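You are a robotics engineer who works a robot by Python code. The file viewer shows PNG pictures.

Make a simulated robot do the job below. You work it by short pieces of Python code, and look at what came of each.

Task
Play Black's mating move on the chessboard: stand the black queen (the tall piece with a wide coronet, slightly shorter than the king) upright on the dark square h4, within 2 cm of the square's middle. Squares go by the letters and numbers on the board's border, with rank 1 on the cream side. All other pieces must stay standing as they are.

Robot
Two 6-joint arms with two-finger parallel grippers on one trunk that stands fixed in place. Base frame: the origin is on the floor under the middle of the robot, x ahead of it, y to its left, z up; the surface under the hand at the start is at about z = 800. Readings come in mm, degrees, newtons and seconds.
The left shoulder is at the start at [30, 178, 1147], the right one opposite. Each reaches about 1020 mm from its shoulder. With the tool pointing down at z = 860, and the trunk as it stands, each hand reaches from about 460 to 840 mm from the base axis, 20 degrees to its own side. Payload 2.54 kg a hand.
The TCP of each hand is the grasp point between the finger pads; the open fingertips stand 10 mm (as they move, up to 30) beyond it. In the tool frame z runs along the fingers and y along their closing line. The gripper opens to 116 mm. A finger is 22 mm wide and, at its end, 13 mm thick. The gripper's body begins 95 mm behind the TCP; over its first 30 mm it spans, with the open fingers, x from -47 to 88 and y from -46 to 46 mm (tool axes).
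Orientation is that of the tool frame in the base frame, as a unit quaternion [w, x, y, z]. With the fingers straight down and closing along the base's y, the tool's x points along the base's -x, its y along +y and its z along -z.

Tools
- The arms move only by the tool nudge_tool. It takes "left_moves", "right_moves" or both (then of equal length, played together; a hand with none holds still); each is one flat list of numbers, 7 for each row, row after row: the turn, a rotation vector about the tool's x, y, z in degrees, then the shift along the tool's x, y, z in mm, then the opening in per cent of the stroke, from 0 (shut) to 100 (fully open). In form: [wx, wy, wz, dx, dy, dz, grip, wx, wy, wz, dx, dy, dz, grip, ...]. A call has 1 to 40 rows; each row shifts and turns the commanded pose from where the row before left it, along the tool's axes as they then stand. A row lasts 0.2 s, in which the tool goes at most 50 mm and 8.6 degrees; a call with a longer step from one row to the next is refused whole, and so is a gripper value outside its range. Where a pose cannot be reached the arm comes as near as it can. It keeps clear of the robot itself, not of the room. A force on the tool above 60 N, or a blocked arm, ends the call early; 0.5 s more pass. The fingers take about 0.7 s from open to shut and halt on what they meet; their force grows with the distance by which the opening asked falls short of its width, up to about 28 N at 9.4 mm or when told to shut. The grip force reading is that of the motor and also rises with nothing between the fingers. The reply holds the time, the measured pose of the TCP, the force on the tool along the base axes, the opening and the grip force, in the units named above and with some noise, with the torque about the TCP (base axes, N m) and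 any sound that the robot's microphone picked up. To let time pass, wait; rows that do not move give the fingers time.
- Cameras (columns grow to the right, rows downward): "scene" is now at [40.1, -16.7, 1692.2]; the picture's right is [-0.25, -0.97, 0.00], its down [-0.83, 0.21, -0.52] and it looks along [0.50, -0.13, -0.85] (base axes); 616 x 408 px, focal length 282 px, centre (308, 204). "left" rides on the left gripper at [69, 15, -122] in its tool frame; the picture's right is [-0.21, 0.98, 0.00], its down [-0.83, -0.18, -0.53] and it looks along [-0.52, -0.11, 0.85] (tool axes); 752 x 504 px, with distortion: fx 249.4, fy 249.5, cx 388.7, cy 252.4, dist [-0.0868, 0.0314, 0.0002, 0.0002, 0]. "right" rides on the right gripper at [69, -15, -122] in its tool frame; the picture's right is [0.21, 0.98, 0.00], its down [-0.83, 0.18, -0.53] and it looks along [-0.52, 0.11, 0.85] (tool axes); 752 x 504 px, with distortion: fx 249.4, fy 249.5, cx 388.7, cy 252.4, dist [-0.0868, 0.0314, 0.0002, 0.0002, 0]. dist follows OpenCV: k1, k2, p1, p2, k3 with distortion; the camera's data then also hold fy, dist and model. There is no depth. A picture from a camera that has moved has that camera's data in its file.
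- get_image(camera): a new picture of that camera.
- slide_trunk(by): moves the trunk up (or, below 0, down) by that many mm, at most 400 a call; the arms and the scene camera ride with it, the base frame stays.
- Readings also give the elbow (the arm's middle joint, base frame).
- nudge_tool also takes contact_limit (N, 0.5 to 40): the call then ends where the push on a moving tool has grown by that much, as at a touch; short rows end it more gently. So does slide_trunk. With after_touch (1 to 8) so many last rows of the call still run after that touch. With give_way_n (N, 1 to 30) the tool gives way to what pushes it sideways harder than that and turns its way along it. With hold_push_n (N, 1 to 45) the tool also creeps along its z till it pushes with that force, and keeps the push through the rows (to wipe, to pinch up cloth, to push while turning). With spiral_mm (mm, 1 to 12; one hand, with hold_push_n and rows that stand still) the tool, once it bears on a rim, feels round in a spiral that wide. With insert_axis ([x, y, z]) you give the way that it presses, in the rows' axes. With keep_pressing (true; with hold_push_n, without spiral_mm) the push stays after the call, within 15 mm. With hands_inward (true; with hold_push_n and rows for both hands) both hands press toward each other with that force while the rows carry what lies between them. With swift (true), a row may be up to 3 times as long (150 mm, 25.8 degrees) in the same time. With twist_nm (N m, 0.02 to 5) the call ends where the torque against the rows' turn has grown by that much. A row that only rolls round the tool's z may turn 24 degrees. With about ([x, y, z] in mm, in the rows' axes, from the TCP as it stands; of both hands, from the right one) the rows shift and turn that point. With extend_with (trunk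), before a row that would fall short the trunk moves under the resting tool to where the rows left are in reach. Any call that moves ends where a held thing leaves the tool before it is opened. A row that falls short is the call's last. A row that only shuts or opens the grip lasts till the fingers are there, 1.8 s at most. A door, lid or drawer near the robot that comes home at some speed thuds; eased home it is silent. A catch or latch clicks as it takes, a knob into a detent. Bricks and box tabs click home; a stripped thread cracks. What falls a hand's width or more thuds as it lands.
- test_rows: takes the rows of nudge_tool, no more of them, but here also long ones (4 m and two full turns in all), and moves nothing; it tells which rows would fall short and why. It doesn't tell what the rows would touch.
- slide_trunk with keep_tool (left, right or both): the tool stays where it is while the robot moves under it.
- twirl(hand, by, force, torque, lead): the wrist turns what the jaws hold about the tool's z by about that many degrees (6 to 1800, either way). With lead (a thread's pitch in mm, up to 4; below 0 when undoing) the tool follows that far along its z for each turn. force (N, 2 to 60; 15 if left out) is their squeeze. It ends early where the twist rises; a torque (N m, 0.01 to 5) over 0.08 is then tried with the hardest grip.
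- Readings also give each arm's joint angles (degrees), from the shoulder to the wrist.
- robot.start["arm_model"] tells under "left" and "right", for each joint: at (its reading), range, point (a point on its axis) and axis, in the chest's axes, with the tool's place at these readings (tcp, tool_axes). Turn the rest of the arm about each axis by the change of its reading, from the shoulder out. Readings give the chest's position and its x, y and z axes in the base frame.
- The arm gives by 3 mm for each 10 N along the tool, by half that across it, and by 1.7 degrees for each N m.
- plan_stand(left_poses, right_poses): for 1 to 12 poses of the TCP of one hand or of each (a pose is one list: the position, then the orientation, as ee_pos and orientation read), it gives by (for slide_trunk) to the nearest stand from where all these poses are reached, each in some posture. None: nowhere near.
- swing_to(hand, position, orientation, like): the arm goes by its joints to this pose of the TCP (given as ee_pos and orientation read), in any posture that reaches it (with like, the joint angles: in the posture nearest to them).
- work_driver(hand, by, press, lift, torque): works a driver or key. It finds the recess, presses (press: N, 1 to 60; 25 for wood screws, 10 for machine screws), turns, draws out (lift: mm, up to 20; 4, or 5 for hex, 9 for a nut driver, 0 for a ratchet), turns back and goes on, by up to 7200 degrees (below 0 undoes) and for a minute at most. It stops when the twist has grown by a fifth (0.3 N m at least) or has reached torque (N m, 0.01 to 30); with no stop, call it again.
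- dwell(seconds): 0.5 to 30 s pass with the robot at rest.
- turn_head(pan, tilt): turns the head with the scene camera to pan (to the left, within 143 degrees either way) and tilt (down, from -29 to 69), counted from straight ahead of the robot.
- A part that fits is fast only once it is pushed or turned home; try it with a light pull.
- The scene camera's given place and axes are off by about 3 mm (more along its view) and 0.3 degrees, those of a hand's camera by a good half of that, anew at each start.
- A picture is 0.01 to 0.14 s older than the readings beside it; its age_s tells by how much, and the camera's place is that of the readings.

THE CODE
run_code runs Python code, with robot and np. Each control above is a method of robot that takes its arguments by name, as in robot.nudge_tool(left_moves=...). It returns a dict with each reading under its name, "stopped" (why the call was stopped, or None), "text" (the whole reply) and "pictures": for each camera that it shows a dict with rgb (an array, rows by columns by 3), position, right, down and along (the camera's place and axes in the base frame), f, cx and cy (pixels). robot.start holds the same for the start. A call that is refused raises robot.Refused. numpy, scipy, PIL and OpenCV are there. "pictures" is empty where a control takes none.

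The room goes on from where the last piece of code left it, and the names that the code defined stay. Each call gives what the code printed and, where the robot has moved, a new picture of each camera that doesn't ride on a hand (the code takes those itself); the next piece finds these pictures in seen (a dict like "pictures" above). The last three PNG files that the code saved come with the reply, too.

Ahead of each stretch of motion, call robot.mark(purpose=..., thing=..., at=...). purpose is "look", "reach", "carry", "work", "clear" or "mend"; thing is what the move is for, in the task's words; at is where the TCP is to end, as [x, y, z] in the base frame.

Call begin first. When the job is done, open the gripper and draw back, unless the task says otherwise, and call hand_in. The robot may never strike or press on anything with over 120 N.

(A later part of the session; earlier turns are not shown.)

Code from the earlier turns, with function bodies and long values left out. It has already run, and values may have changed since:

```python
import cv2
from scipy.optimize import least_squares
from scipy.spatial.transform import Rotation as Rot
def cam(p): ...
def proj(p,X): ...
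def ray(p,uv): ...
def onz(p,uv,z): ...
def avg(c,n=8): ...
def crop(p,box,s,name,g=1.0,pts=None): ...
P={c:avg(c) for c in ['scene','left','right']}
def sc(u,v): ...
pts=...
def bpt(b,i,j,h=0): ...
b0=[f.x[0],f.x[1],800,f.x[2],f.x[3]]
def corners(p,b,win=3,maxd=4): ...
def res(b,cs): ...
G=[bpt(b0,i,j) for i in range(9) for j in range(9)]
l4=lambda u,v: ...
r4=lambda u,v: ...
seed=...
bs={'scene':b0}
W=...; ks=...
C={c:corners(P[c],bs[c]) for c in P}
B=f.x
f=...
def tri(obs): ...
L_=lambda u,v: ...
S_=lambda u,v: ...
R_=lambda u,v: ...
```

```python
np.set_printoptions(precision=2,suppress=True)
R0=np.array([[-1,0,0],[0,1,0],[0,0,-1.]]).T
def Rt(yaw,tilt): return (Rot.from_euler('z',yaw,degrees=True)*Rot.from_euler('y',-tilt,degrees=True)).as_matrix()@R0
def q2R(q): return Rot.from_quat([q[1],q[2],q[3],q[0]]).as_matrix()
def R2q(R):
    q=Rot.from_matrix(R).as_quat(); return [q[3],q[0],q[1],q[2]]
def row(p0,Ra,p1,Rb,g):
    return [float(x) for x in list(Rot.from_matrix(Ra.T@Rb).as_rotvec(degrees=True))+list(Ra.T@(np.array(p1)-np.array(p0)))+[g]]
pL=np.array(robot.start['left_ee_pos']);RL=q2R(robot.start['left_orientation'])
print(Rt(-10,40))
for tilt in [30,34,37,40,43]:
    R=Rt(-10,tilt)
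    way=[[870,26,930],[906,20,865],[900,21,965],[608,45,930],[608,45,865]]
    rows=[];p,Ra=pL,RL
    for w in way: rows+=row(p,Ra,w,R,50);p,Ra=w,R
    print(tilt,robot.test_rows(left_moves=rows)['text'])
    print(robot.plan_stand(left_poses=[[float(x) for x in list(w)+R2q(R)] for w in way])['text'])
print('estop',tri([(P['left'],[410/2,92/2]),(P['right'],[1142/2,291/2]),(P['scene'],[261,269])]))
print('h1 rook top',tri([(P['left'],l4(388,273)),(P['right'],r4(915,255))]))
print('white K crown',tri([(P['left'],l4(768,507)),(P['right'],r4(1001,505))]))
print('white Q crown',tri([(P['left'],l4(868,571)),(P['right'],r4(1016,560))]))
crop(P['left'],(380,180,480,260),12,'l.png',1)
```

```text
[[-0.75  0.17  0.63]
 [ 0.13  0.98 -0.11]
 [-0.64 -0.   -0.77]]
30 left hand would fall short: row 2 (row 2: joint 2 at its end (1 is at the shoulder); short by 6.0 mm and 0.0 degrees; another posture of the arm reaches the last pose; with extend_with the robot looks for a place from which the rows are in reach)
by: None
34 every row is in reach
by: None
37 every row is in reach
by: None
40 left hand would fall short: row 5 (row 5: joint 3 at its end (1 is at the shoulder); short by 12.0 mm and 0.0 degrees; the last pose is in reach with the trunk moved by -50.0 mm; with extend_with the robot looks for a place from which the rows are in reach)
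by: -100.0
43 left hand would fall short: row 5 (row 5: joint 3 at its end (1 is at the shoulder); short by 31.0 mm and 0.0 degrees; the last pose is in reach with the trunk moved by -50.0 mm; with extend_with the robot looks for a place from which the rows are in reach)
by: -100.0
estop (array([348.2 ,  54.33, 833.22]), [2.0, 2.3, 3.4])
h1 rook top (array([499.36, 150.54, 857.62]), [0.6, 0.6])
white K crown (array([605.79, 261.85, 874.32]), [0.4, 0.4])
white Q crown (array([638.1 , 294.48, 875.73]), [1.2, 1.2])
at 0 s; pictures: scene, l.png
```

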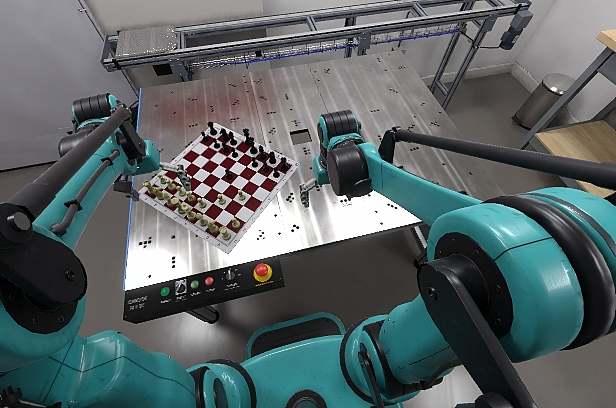

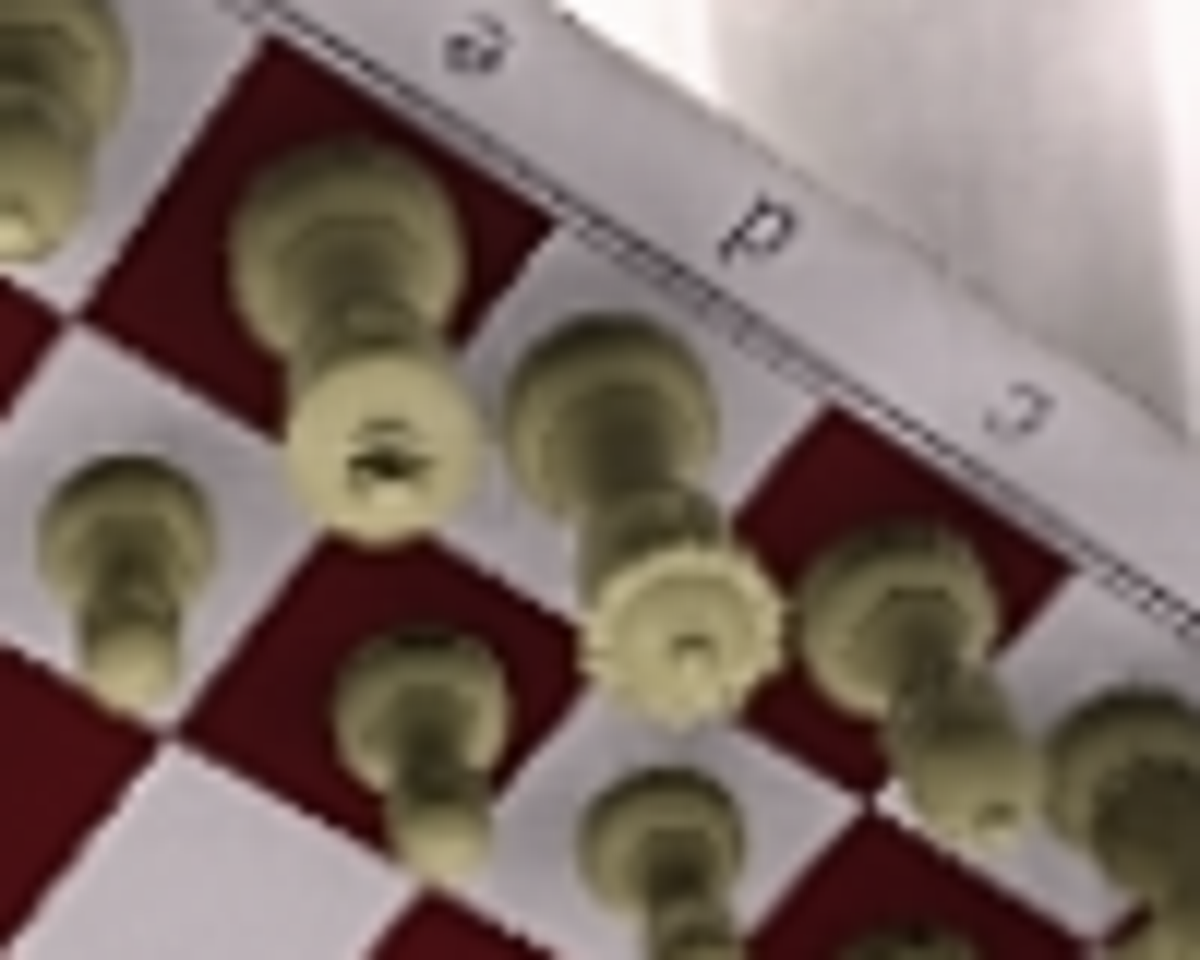

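```python
from scipy.spatial.transform import Slerp
RG=Rt(-10,35)
rows=[];p,Ra=pL,RL
for w in [[858,28,938],[912,19,860],[905,21,965],[604,45,930],[604,45,855]]: rows+=row(p,Ra,w,RG,50);p,Ra=w,RG
t=robot.test_rows(left_moves=rows)['text'];print(t)
cur={'p':pL.copy(),'R':RL.copy(),'g':100.}
def line(p1,R1,g1,n):
    sl=Slerp([0,1],Rot.from_matrix([cur['R'],R1])); out=[]
    for k in range(1,n+1):
        s=.5-.5*np.cos(np.pi*k/n)
        out.append((cur['p']+s*(np.array(p1)-cur['p']),sl(s).as_matrix(),cur['g']+s*(g1-cur['g'])))
    return out
def mk(ws):
    rows=[];p,Ra=cur['p'],cur['R']
    for w,R,g in ws: rows+=row(p,Ra,w,R,g);p,Ra=w,R
    return rows
def go(ws,**kw):
    r=robot.nudge_tool(left_moves=mk(ws),**kw)
    cur.update(p=np.array(ws[-1][0],float),R=ws[-1][1],g=ws[-1][2])
    print('stopped',r['stopped'],'cmd',cur['p'],{k:v for k,v in r.items() if k.startswith('left') or k in('time_s','chest position')})
    return r
Q=np.array([906,20,866.])
pre=Q-85*RG[:,2]
ws=line(pre,RG,44,15)
t2=robot.test_rows(left_moves=mk(ws))['text'];print(t2)
if 'every row' in t and 'every row' in t2:
    robot.mark(purpose='reach',thing='black queen',at=[float(x) for x in Q])
    r=go(ws)
    A=avg('left')
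    print(A['position'],proj(A,[Q,[906,20,805]]))
    crop(A,(0,0,752,504),2,'l.png',.7)
```

```text
every row is in reach
every row is in reach
stopped None cmd [857.99  28.47 935.63] {'time_s': 4.2, 'left_ee_pos': [857.7, 24.9, 939.1], 'left_orientation': [0.3, 0.083, 0.95, -0.025], 'left_ft_force': [0.2, 1.0, 0.0], 'left_moment': [-0.02, -0.01, -0.04], 'left_width': 51.1, 'left_gripper_force': 0.1, 'left_joint angles': [-10.6, 63.1, 0.0, 120.3, -0.6, 54.9, 0.8], 'left_elbow': [340.4, 120.0, 1307.4], "left joints allow a turn about the tool's z of": [170.0, -170.0], 'chest position': [3.8, 0.1, 1146.2]}
[736.5  62.5 999.1] [[390.43 189.17]
 [382.36 138.79]]
at 4 s; pictures: scene, l.png
```

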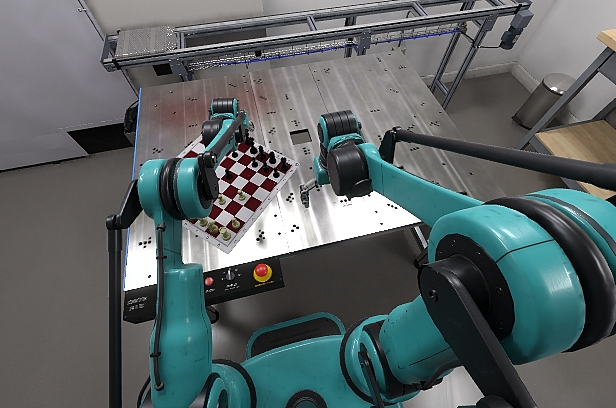

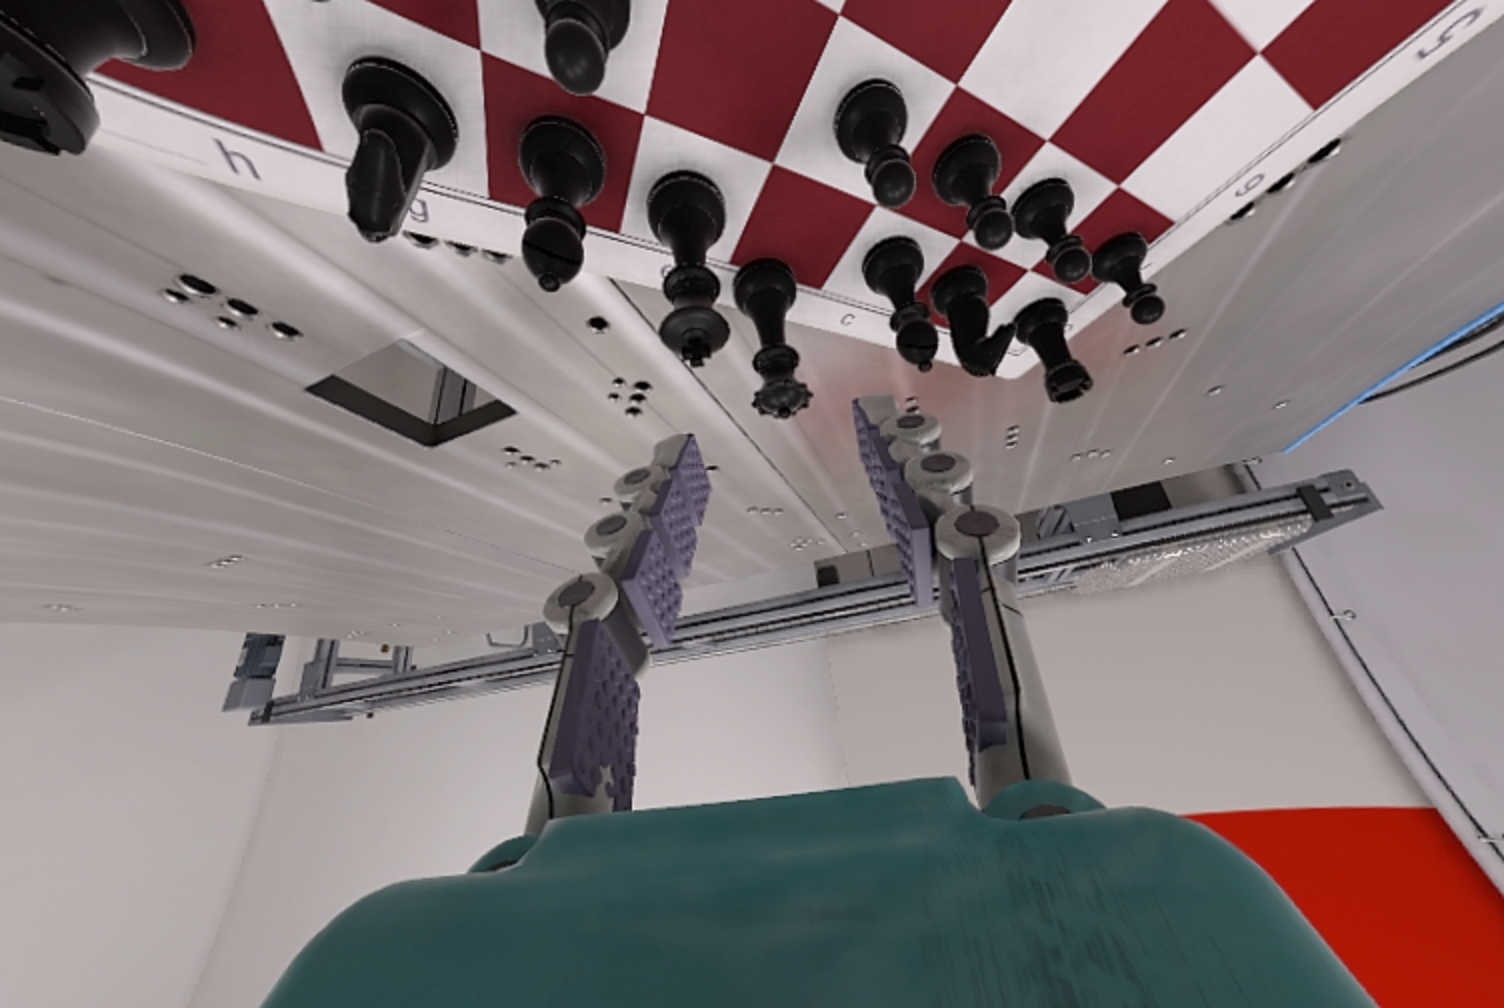

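```python
r=robot.get_image(camera='left'); print(r['text'])
CA=corners(A,B,4,8); print(CA)
a2=lambda u,v:[u/2-.5,v/2-.5]
g=A['rgb'][:,:,1].astype(np.float32)
sd={(6,7):a2(481,51),(5,7):a2(645,115),(4,7):a2(774,163),(4,6):a2(839,16),(3,6):a2(957,85),(2,6):a2(1048,142),(1,6):a2(1118,186),(1,5):a2(1258,53)}
CA={k:cv2.cornerSubPix(g,np.array(v,np.float32).reshape(1,1,2),(3,3),(-1,-1),(3,50,1e-3)).ravel() for k,v in sd.items()}
P['A']=A;C['A']=CA
for k in CA: print(k,onz(A,CA[k],B[2])[0]-bpt(B,*k))
for cs in [['left','A'],['left','right','A']]:
    f=least_squares(res,B,args=(cs,));print(cs,f.x,np.degrees(f.x[3]),np.std(f.fun))
for c in ['left','right','A']:
    f=least_squares(lambda q:res(list(q)+[50],[c]),B[:4]);print(c,f.x,np.std(f.fun))
crop(A,(315,75,445,220),9,'l.png',.5)
```

```text
taken
{(4, 7): array([386.04,  81.33], dtype=float32)}
(6, 7) [ 1.05 -1.21  0.  ]
(5, 7) [ 0.9  -1.34  0.  ]
(4, 7) [ 0.61 -1.5   0.  ]
(4, 6) [ 0.72 -1.57  0.  ]
(3, 6) [ 0.51 -1.81  0.  ]
(2, 6) [ 0.24 -1.94  0.  ]
(1, 6) [ 0.08 -2.14  0.  ]
(1, 5) [ 0.23 -2.36  0.  ]
['left', 'A'] [751.05 149.59 802.77  -2.36  50.01] -135.33830688468015 0.12260217735038839
['left', 'right', 'A'] [750.86 149.92 803.13  -2.36  50.03] -135.4181150589127 0.4210069978268586
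left [751.53 149.64 802.27  -2.36] 0.06007638770906231
right [750.07 152.05 802.31  -2.36] 0.09975555075244265
A [750.9  149.37 802.9   -2.36] 0.07404160889609061
at 4 s; pictures: l.png
```

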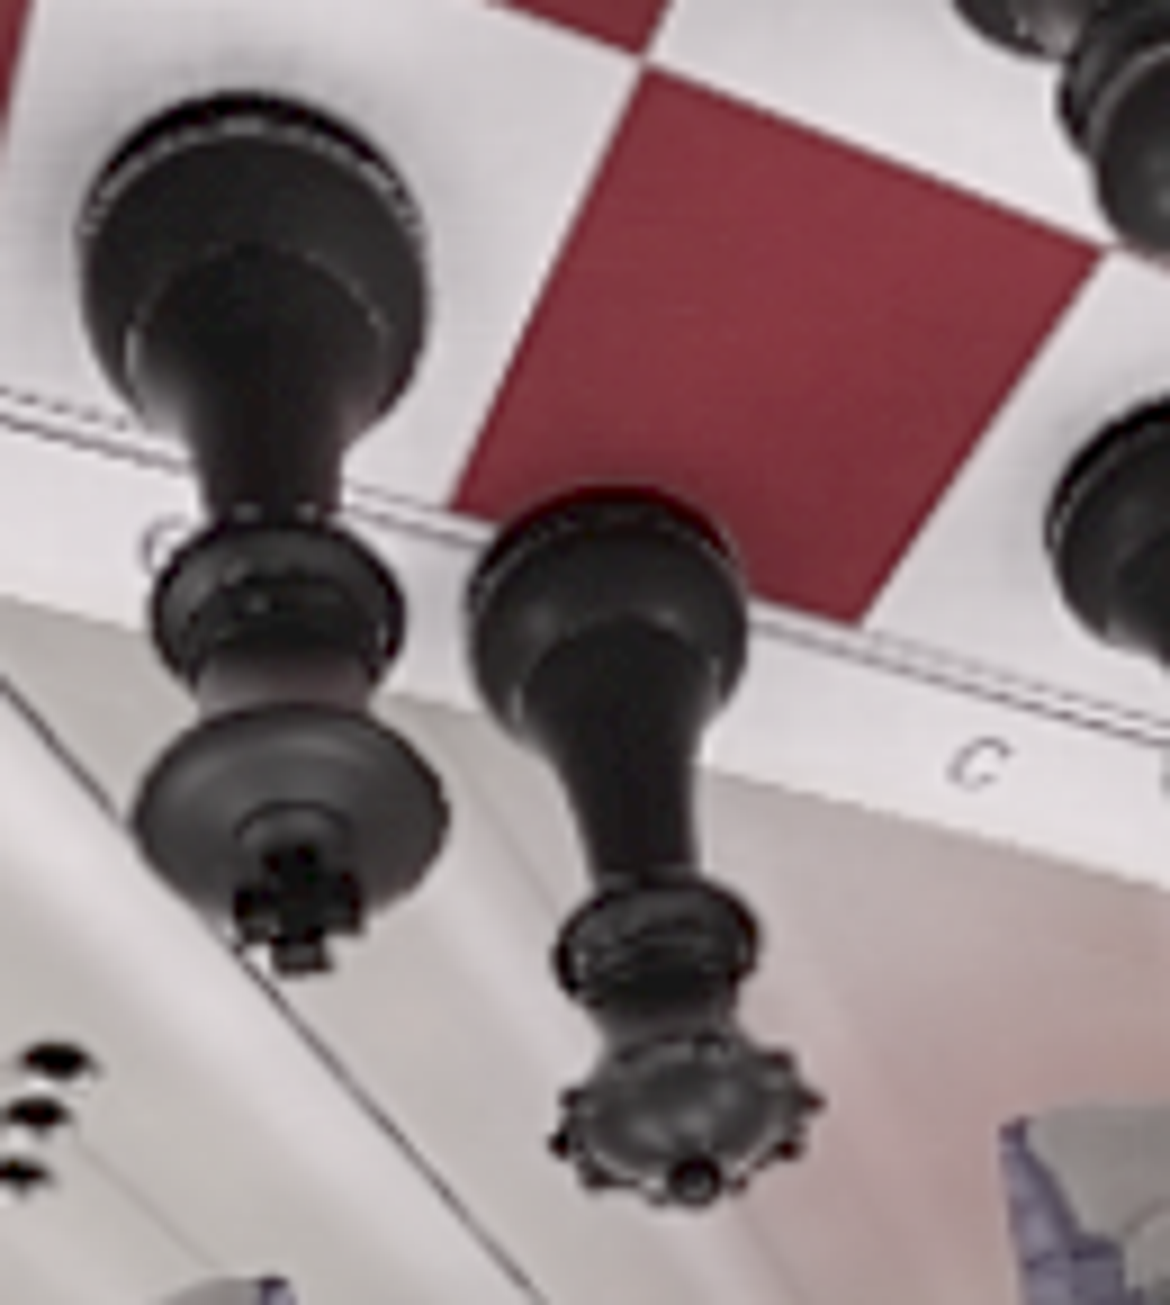

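```python
B=least_squares(res,B,args=(['left','A'],)).x
A_=lambda u,v:[315+u/9-.5,75+v/9-.5]
print('Q crown',tri([(P['left'],L_(470,703)),(A,A_(685,1120))]))
print('Q collar',tri([(P['left'],L_(487,630)),(A,A_(657,950))]))
print('K crown',tri([(P['left'],L_(325,565)),(A,A_(291,820))]))
print('K top',tri([(P['left'],L_(310,612)),(A,A_(300,965))]))
print('B c8 top',tri([(P['left'],L_(752,690)),(A,a2(926,368))]))
def circ(c,r,z,n=24): return [[c[0]+r*np.cos(a),c[1]+r*np.sin(a),z] for a in np.linspace(0,2*np.pi,n,endpoint=False)]
# base: near edge on the board and side silhouettes
near=onz(A,A_(600,484),B[2]+.5)[0]; s1=onz(A,A_(466,630),B[2]+7)[0]; s2=onz(A,A_(748,615),B[2]+7)[0]
print(near,s1,s2,np.linalg.norm(s1-s2))
d=near[:2]-A['position'][:2]; d/=np.linalg.norm(d); qc=near[:2]+d*np.linalg.norm(s1-s2)/2; print('centre',qc)
def onaxis(p,uv,c):
    t,v=ray(p,uv);v=v[0]; n=np.r_[np.array(c[:2])-t[:2],0]; n/=np.linalg.norm(n)
    return t+v*((np.r_[c[:2],0]-t)@n/(v@n))
for nm,a,b in [('collar',(555,962),(760,938)),('crown',(548,1140),(825,1100)),('top',(670,1185),(722,1180)),('stem',(590,870),(697,860))]:
    a=onaxis(A,A_(*a),qc);b=onaxis(A,A_(*b),qc);print(nm,(a+b)/2,np.linalg.norm(a-b))
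print('h4',bpt(B,7.5,3.5))
# where the hand is now from the camera's place
Rc0,t0,_,_=cam(P['left']); Rc,t1,_,_=cam(A)
def tcp_from(p):
    Rc,t1,_,_=cam(p); Rn=Rc.T@Rc0@RL; return t1+Rc.T@Rc0@(pL-t0),Rn
pn,Rn=tcp_from(A); print(pn,Rot.from_matrix(Rn@RG.T).as_rotvec(degrees=True))
# finger tip corners in the tool frame (on pad planes)
for uv,y in [(a2(693,434),-25.5),(a2(711,483),-25.5),(a2(853,401),25.5),(a2(855,440),25.5)]:
    t,v=ray(A,uv); t=Rn.T@(t-pn); v=Rn.T@v[0]; print(t+v*(y-t[1])/v[1], t+v*(11-t[0])/v[0],t+v*(-11-t[0])/v[0])
crop(A,(300,180,520,340),6,'l.png',.7,proj(A,[pn+Rn@np.array([x,y,z]) for x in(-11,11) for y in(-25.5,25.5) for z in(0,10,20)]+[pn]))
```

```text
Q crown (array([910.01,  17.75, 872.51]), [0.3, 0.3])
Q collar (array([909.67,  17.85, 852.79]), [0.3, 0.3])
K crown (array([860.04,   2.61, 869.76]), [0.0, 0.0])
K top (array([867.16,  -1.52, 876.81]), [0.8, 0.8])
B c8 top (array([924.12,  79.42, 868.73]), [0.9, 0.9])
[895.56  23.09 803.27] [901.2    4.65 809.77] [913.04  32.64 809.77] 30.38695341717093
centre [910.31  19.44]
collar [909.88  17.7  852.21] 20.615989358332335
crown [909.93  17.92 872.98] 26.807784222543614
top [909.93  17.93 880.19] 4.937582381744258
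stem [909.86  17.66 841.16] 10.983157487702895
h4 [608.98  44.34 802.77]
[858.77  26.56 938.42] [0.1  0.01 0.12]
[ 11.85 -25.5   22.06] [ 11.   -26.1   24.21] [-11.   -41.51  79.78]
[ -7.46 -25.5   23.99] [ 11.   -15.83 -11.31] [-11.   -27.36  30.78]
[10.44 25.5  25.63] [11.   25.39 24.21] [-11.    29.51  79.77]
[-11.96  25.5   44.26] [11.   22.39 -2.97] [-11.    25.37  42.28]
at 4 s; pictures: l.png
```

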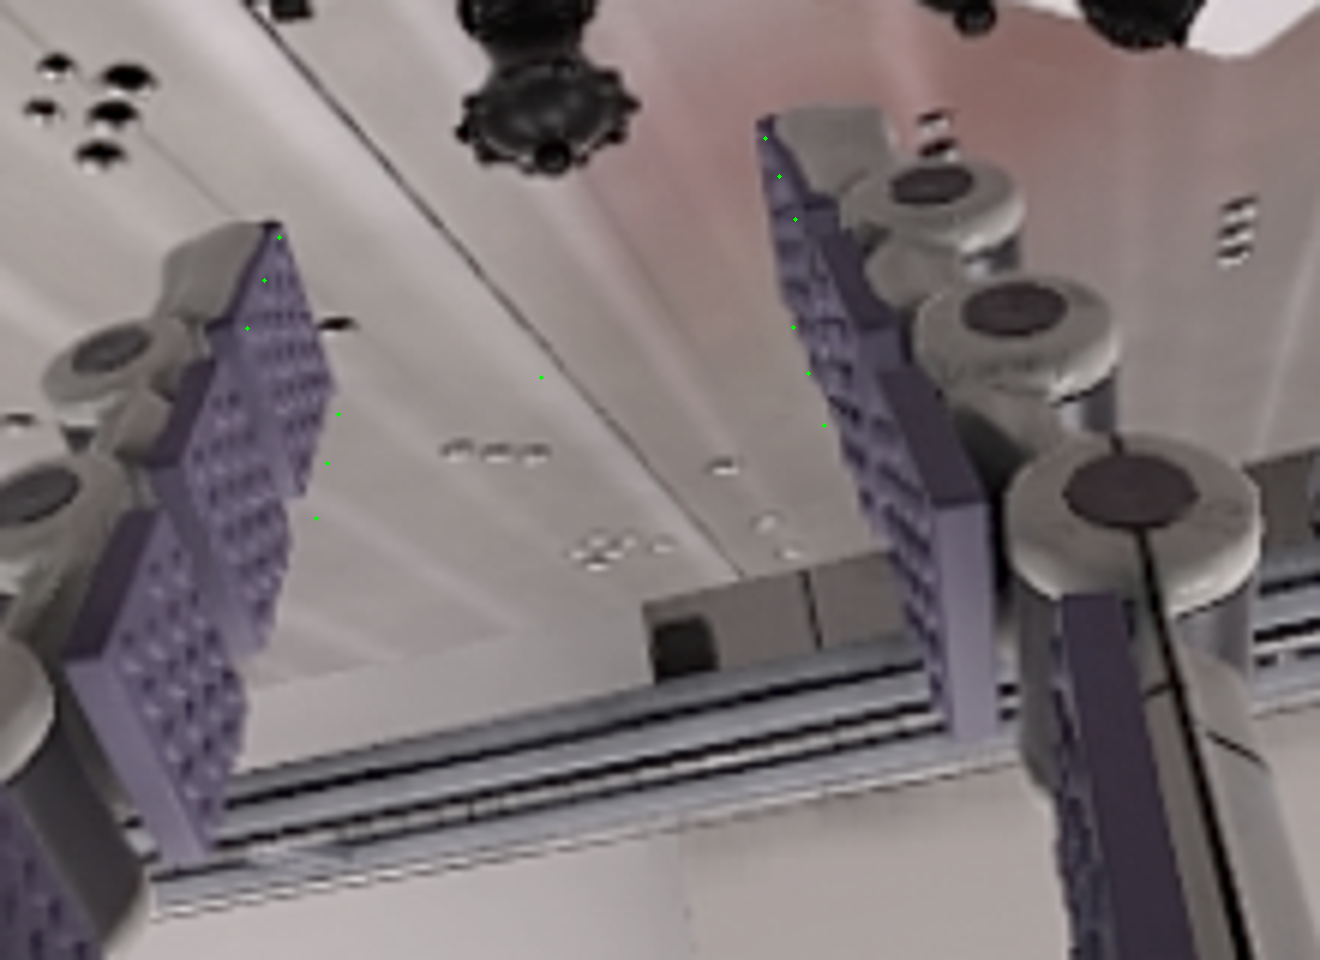

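```python
QA=np.array([910,17.8,869.])
TG=QA-12*RG[:,2]
off=pn-cur['p']
ws=line(TG-off,RG,44,6)
t2=robot.test_rows(left_moves=mk(ws))['text'];print(t2,TG,off)
if 'every row' in t2:
    robot.mark(purpose='reach',thing='black queen',at=[float(x) for x in TG])
    r=go(ws)
    A2=avg('left'); pn,Rn=tcp_from(A2); print(pn,Rn.T@(np.array([910,17.8,873])-pn))
    crop(A2,(220,80,560,340),4,'l.png',.6,proj(A2,circ(QA,13,873)+[pn+Rn@np.array([x,y,z]) for x in(-11,11) for y in(-25.5,25.5) for z in(0,12,24)]))
```

```text
every row is in reach [903.22  19.   878.83] [ 0.78 -1.91  2.8 ]
stopped None cmd [902.44  20.9  876.03] {'time_s': 5.8, 'left_ee_pos': [901.1, 19.5, 877.1], 'left_orientation': [0.299, 0.083, 0.95, -0.025], 'left_ft_force': [0.3, 0.3, 0.1], 'left_moment': [0.01, -0.04, 0.01], 'left_width': 51.1, 'left_gripper_force': 0.0, 'left_joint angles': [-10.4, 77.9, 0.0, 115.2, -0.4, 54.9, 0.6], 'left_elbow': [370.1, 118.5, 1220.9], "left joints allow a turn about the tool's z of": [170.0, -170.0], 'chest position': [4.2, 0.1, 1146.2]}
[902.88  20.88 878.01] [-3.31 -1.8   8.43]
at 6 s; pictures: scene, l.png
```

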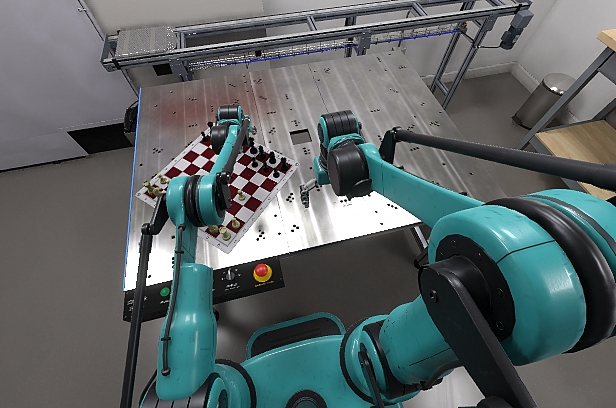

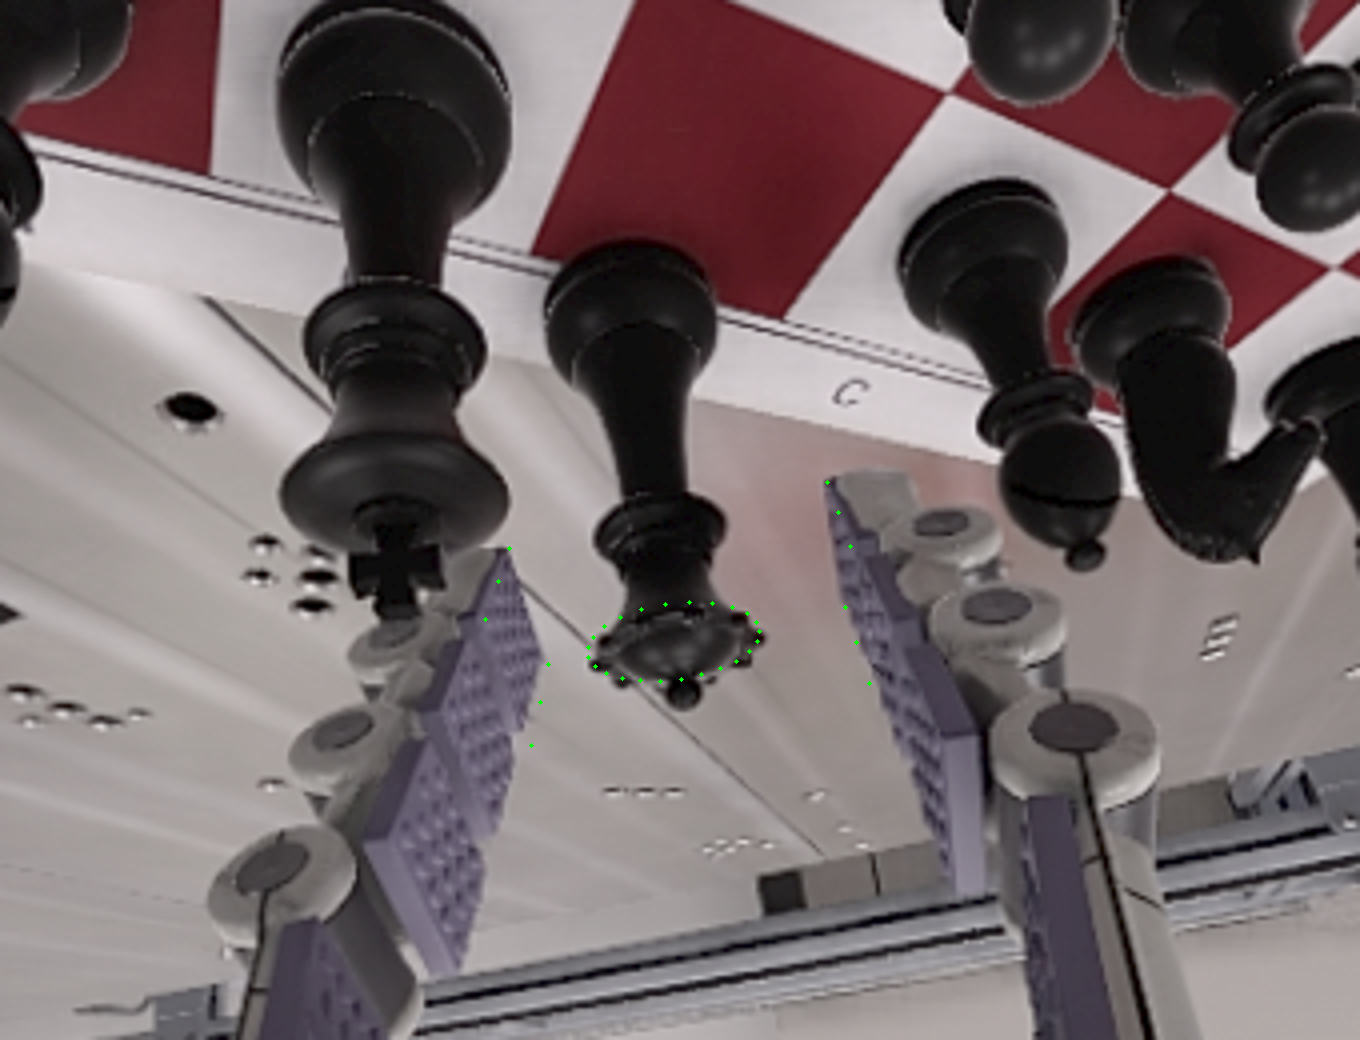

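```python
p1=cur['p']+RG@np.array([-2.5,-1.2,0])
ws=[(cur['p']+.6*(p1-cur['p']),RG,36),(p1,RG,29),(p1,RG,22),(p1,RG,14),(p1,RG,14)]
r=go(ws)
A3=avg('left'); pG,RnG=tcp_from(A3); print(pG,RnG.T@(np.array([910,17.8,873])-pG))
crop(A3,(220,80,560,340),4,'l.png',.6,proj(A3,circ(QA,13,873)+circ(QA,15,803)))
```

```text
stopped None cmd [904.25  19.36 877.47] {'time_s': 7.3, 'left_ee_pos': [903.3, 18.3, 880.0], 'left_orientation': [0.302, 0.083, 0.949, -0.026], 'left_ft_force': [0.1, 0.3, 0.0], 'left_mean force': [-0.23, 0.16, 0.15], 'left_moment': [-0.02, 0.03, 0.01], 'left_width': 25.1, 'left_gripper_force': 21.1, 'left_joint angles': [-10.5, 78.0, 0.0, 114.8, -0.5, 54.6, 0.7], 'left_elbow': [368.6, 114.1, 1221.6], "left joints allow a turn about the tool's z of": [170.0, -170.0], 'chest position': [4.1, 0.1, 1146.2]}
[903.96  19.35 878.43] [-1.97 -0.49  8.02]
at 7 s; pictures: scene, l.png
```

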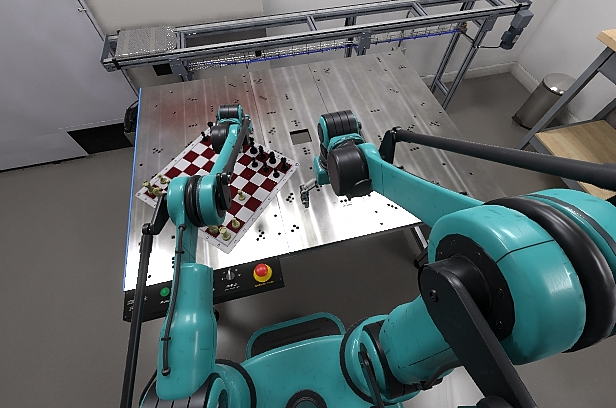

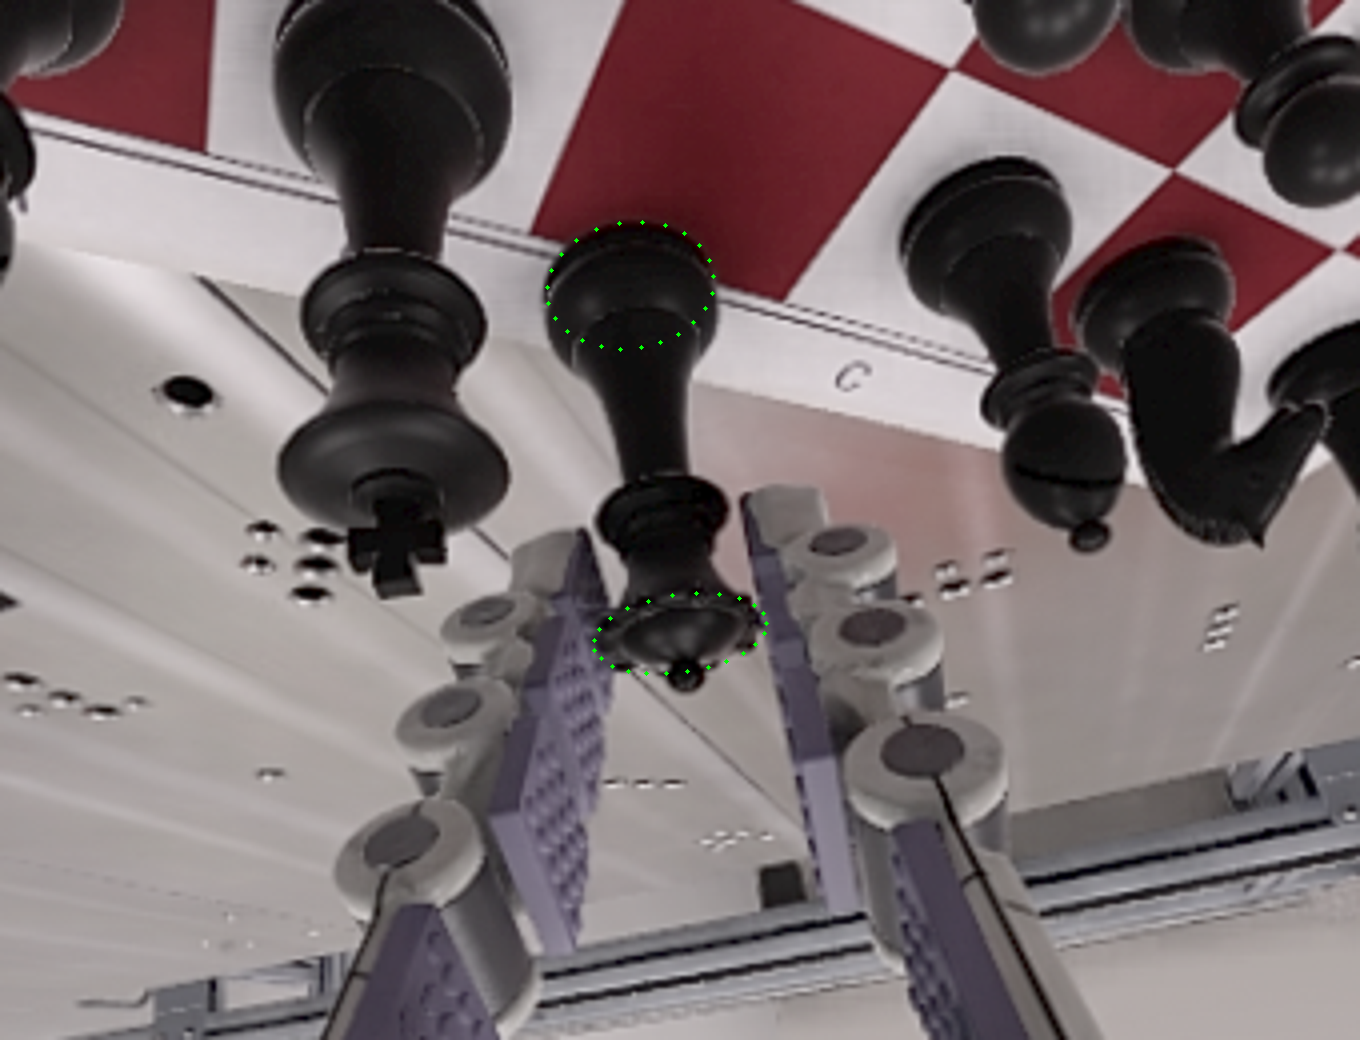

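```python
H4=bpt(B,7.5,3.5); cG=cur['p'].copy()
D=np.r_[H4[:2]-QA[:2],0]; Ld=np.linalg.norm(D); u=D/Ld
prof=[(0,4),(0,16),(0,38),(0,64),(3,88),(14,106),(36,115),(68,117),(106,116),(146,113),(186,108),(224,101),(256,91),(Ld-22,77),(Ld-8,59),(Ld-2,41),(Ld,26),(Ld,17),(Ld,14)]
ws=[(cG+u*a+np.array([0,0,h]),RG,14) for a,h in prof]
t2=robot.test_rows(left_moves=mk(ws+[(cG+D-[0,0,5],RG,14)]))['text'];print(t2,Ld)
if 'every row' in t2:
    robot.mark(purpose='carry',thing='black queen',at=[float(x) for x in pG+D])
    r=go(ws)
    A4=avg('left'); pn,Rn=tcp_from(A4); print(pn,pn-pG-D,Rot.from_matrix(Rn@RnG.T).as_rotvec(degrees=True))
    held=np.array(circ(QA,13,873)+circ(QA,15,803))
    crop(A4,(220,60,560,340),4,'l.png',.6,np.r_[proj(A3,held),proj(A4,[bpt(B,i,j) for i in(6,7,8) for j in (3,4,5)]+[H4])])
    crop(A4,(0,0,752,504),2,'l2.png',.7)
```

```text
every row is in reach 302.18580034054935
stopped None cmd [603.23  45.91 891.47] {'time_s': 11.5, 'left_ee_pos': [600.2, 43.6, 893.3], 'left_orientation': [0.302, 0.083, 0.949, -0.026], 'left_ft_force': [0.4, 0.0, 0.3], 'left_moment': [-0.04, -0.03, 0.04], 'left_width': 25.1, 'left_gripper_force': 20.9, 'left_joint angles': [-14.3, 42.8, 0.0, 161.9, -3.2, 54.8, 5.4], 'left_elbow': [262.8, 118.8, 1408.6], "left joints allow a turn about the tool's z of": [170.0, -160.0], 'chest position': [3.3, 0.2, 1146.2]}
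[600.51  45.49 893.91] [-2.43 -0.41 15.48] [-0.06 -0.12  0.04]
at 11 s; pictures: scene, l.png, l2.png
```

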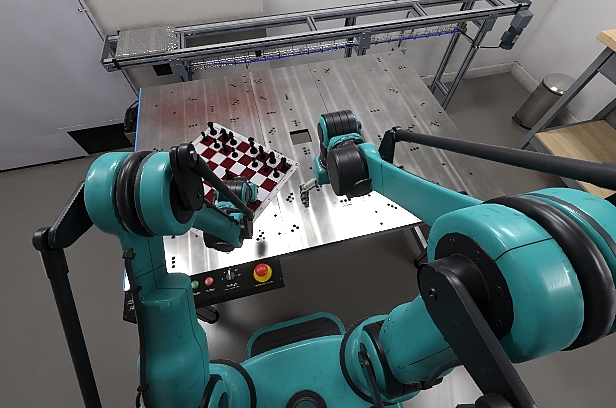

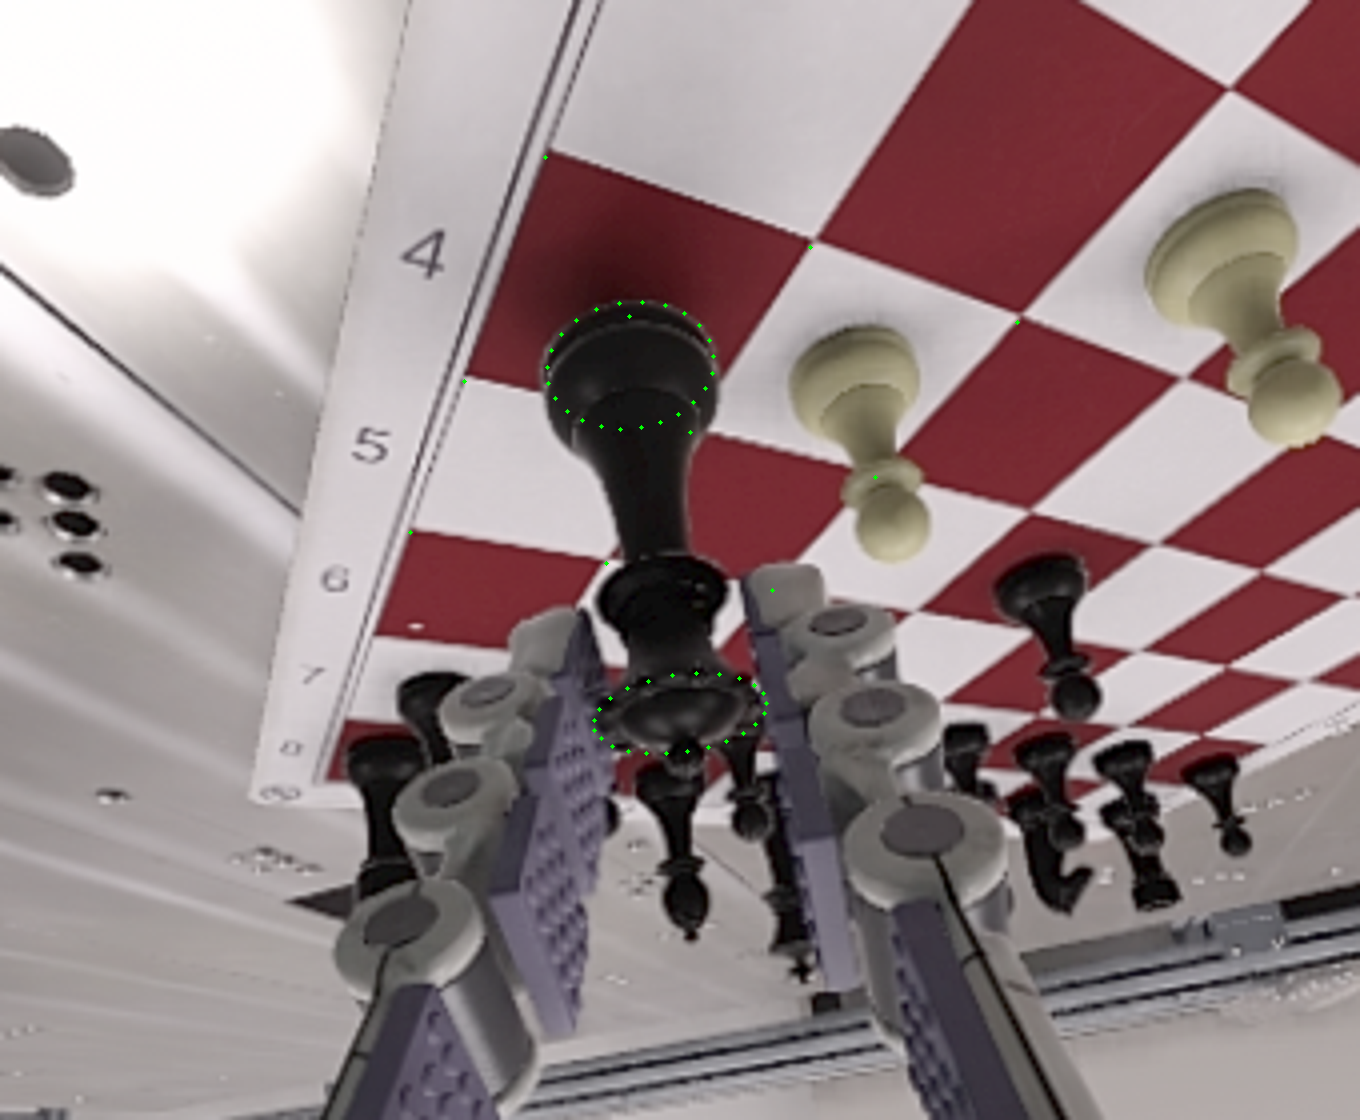

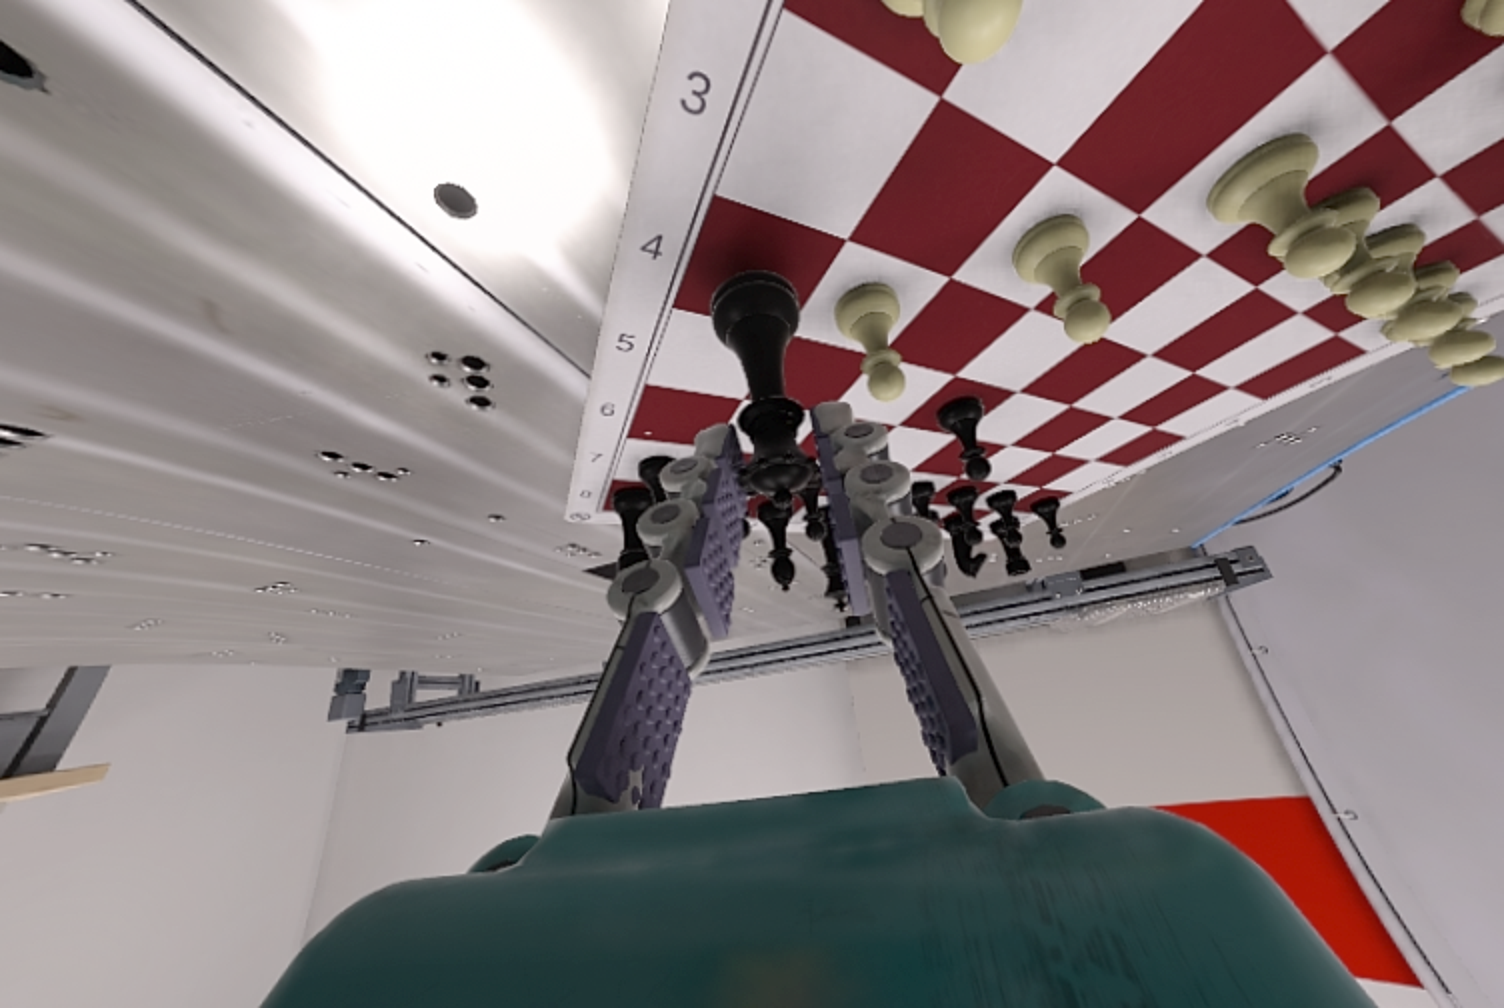

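```python
c0=cur['p'].copy()
ws=[(c0+np.array([min(1.0,h/10),min(.6,h/15),-h]),RG,14) for h in [5,9,12,13.7,15,16,17,18]]
r=go(ws,contact_limit=2.5); print(r['text'])
A5=avg('left'); pn,Rn=tcp_from(A5); print(pn,pn-pG-D,Rot.from_matrix(Rn@RnG.T).as_rotvec(degrees=True))
crop(A5,(220,60,560,340),4,'l.png',.6,np.r_[proj(A3,held),proj(A5,[bpt(B,i,j) for i in(6,7,8) for j in (3,4,5)]+[H4])])
```

```text
stopped stopped in row 8 (left hand): the force on the tool changed by as much as was asked; the commanded pose now lies on the row's line, as far along as the tool got cmd [604.23  46.51 873.47] {'time_s': 13.5, 'left_ee_pos': [601.7, 46.5, 879.7], 'left_orientation': [0.302, 0.083, 0.949, -0.026], 'left_ft_force': [0.3, -0.1, 0.0], 'left_moment': [-0.01, 0.01, 0.03], 'left_width': 25.1, 'left_gripper_force': 21.3, 'left_joint angles': [-14.1, 45.4, 0.0, 163.7, -3.1, 54.8, 5.1], 'left_elbow': [273.1, 115.8, 1396.6], "left joints allow a turn about the tool's z of": [170.0, -160.0], 'chest position': [3.0, 0.2, 1146.8]}
time_s: 13.5
left_ee_pos: [601.7, 46.5, 879.7]
left_orientation: [0.302, 0.083, 0.949, -0.026]
left_ft_force: [0.3, -0.1, 0.0]
left_moment: [-0.01, 0.01, 0.03]
left_width: 25.1
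left_gripper_force: 21.3
left_joint angles: [-14.1, 45.4, 0.0, 163.7, -3.1, 54.8, 5.1]
left_elbow: [273.1, 115.8, 1396.6]
right_ee_pos: [420.7, -175.8, 1048.7]
right_orientation: [0.0, 0.001, 1.0, 0.0]
right_ft_force: [-0.1, 0.1, 0.6]
right_moment: [0.0, 0.0, 0.0]
right_width: 116.2
right_gripper_force: 0.1
right_joint angles: [-0.5, 5.3, 0.0, 128.6, -0.1, 90.0, 0.5]
right_elbow: [63.1, -177.6, 1497.3]
left joints allow a turn about the tool's z of: [170.0, -160.0]
trunk travel left (down, up): [-195.0, 345.0]
chest position: [3.0, 0.2, 1146.8]
chest axes: [[1.0, 0.0, -0.0026], [0.0, 1.0, 0.0004], [0.0026, -0.0004, 1.0]]
head pan, tilt: [-14.4, 58.6]
stopped in row 8 (left hand): the force on the tool changed by as much as was asked; the commanded pose now lies on the row's line, as far along as the tool got
[602.81  46.66 879.38] [-0.13  0.77  0.95] [-0.06 -0.05 -0.01]
at 13 s; pictures: scene, l.png
```

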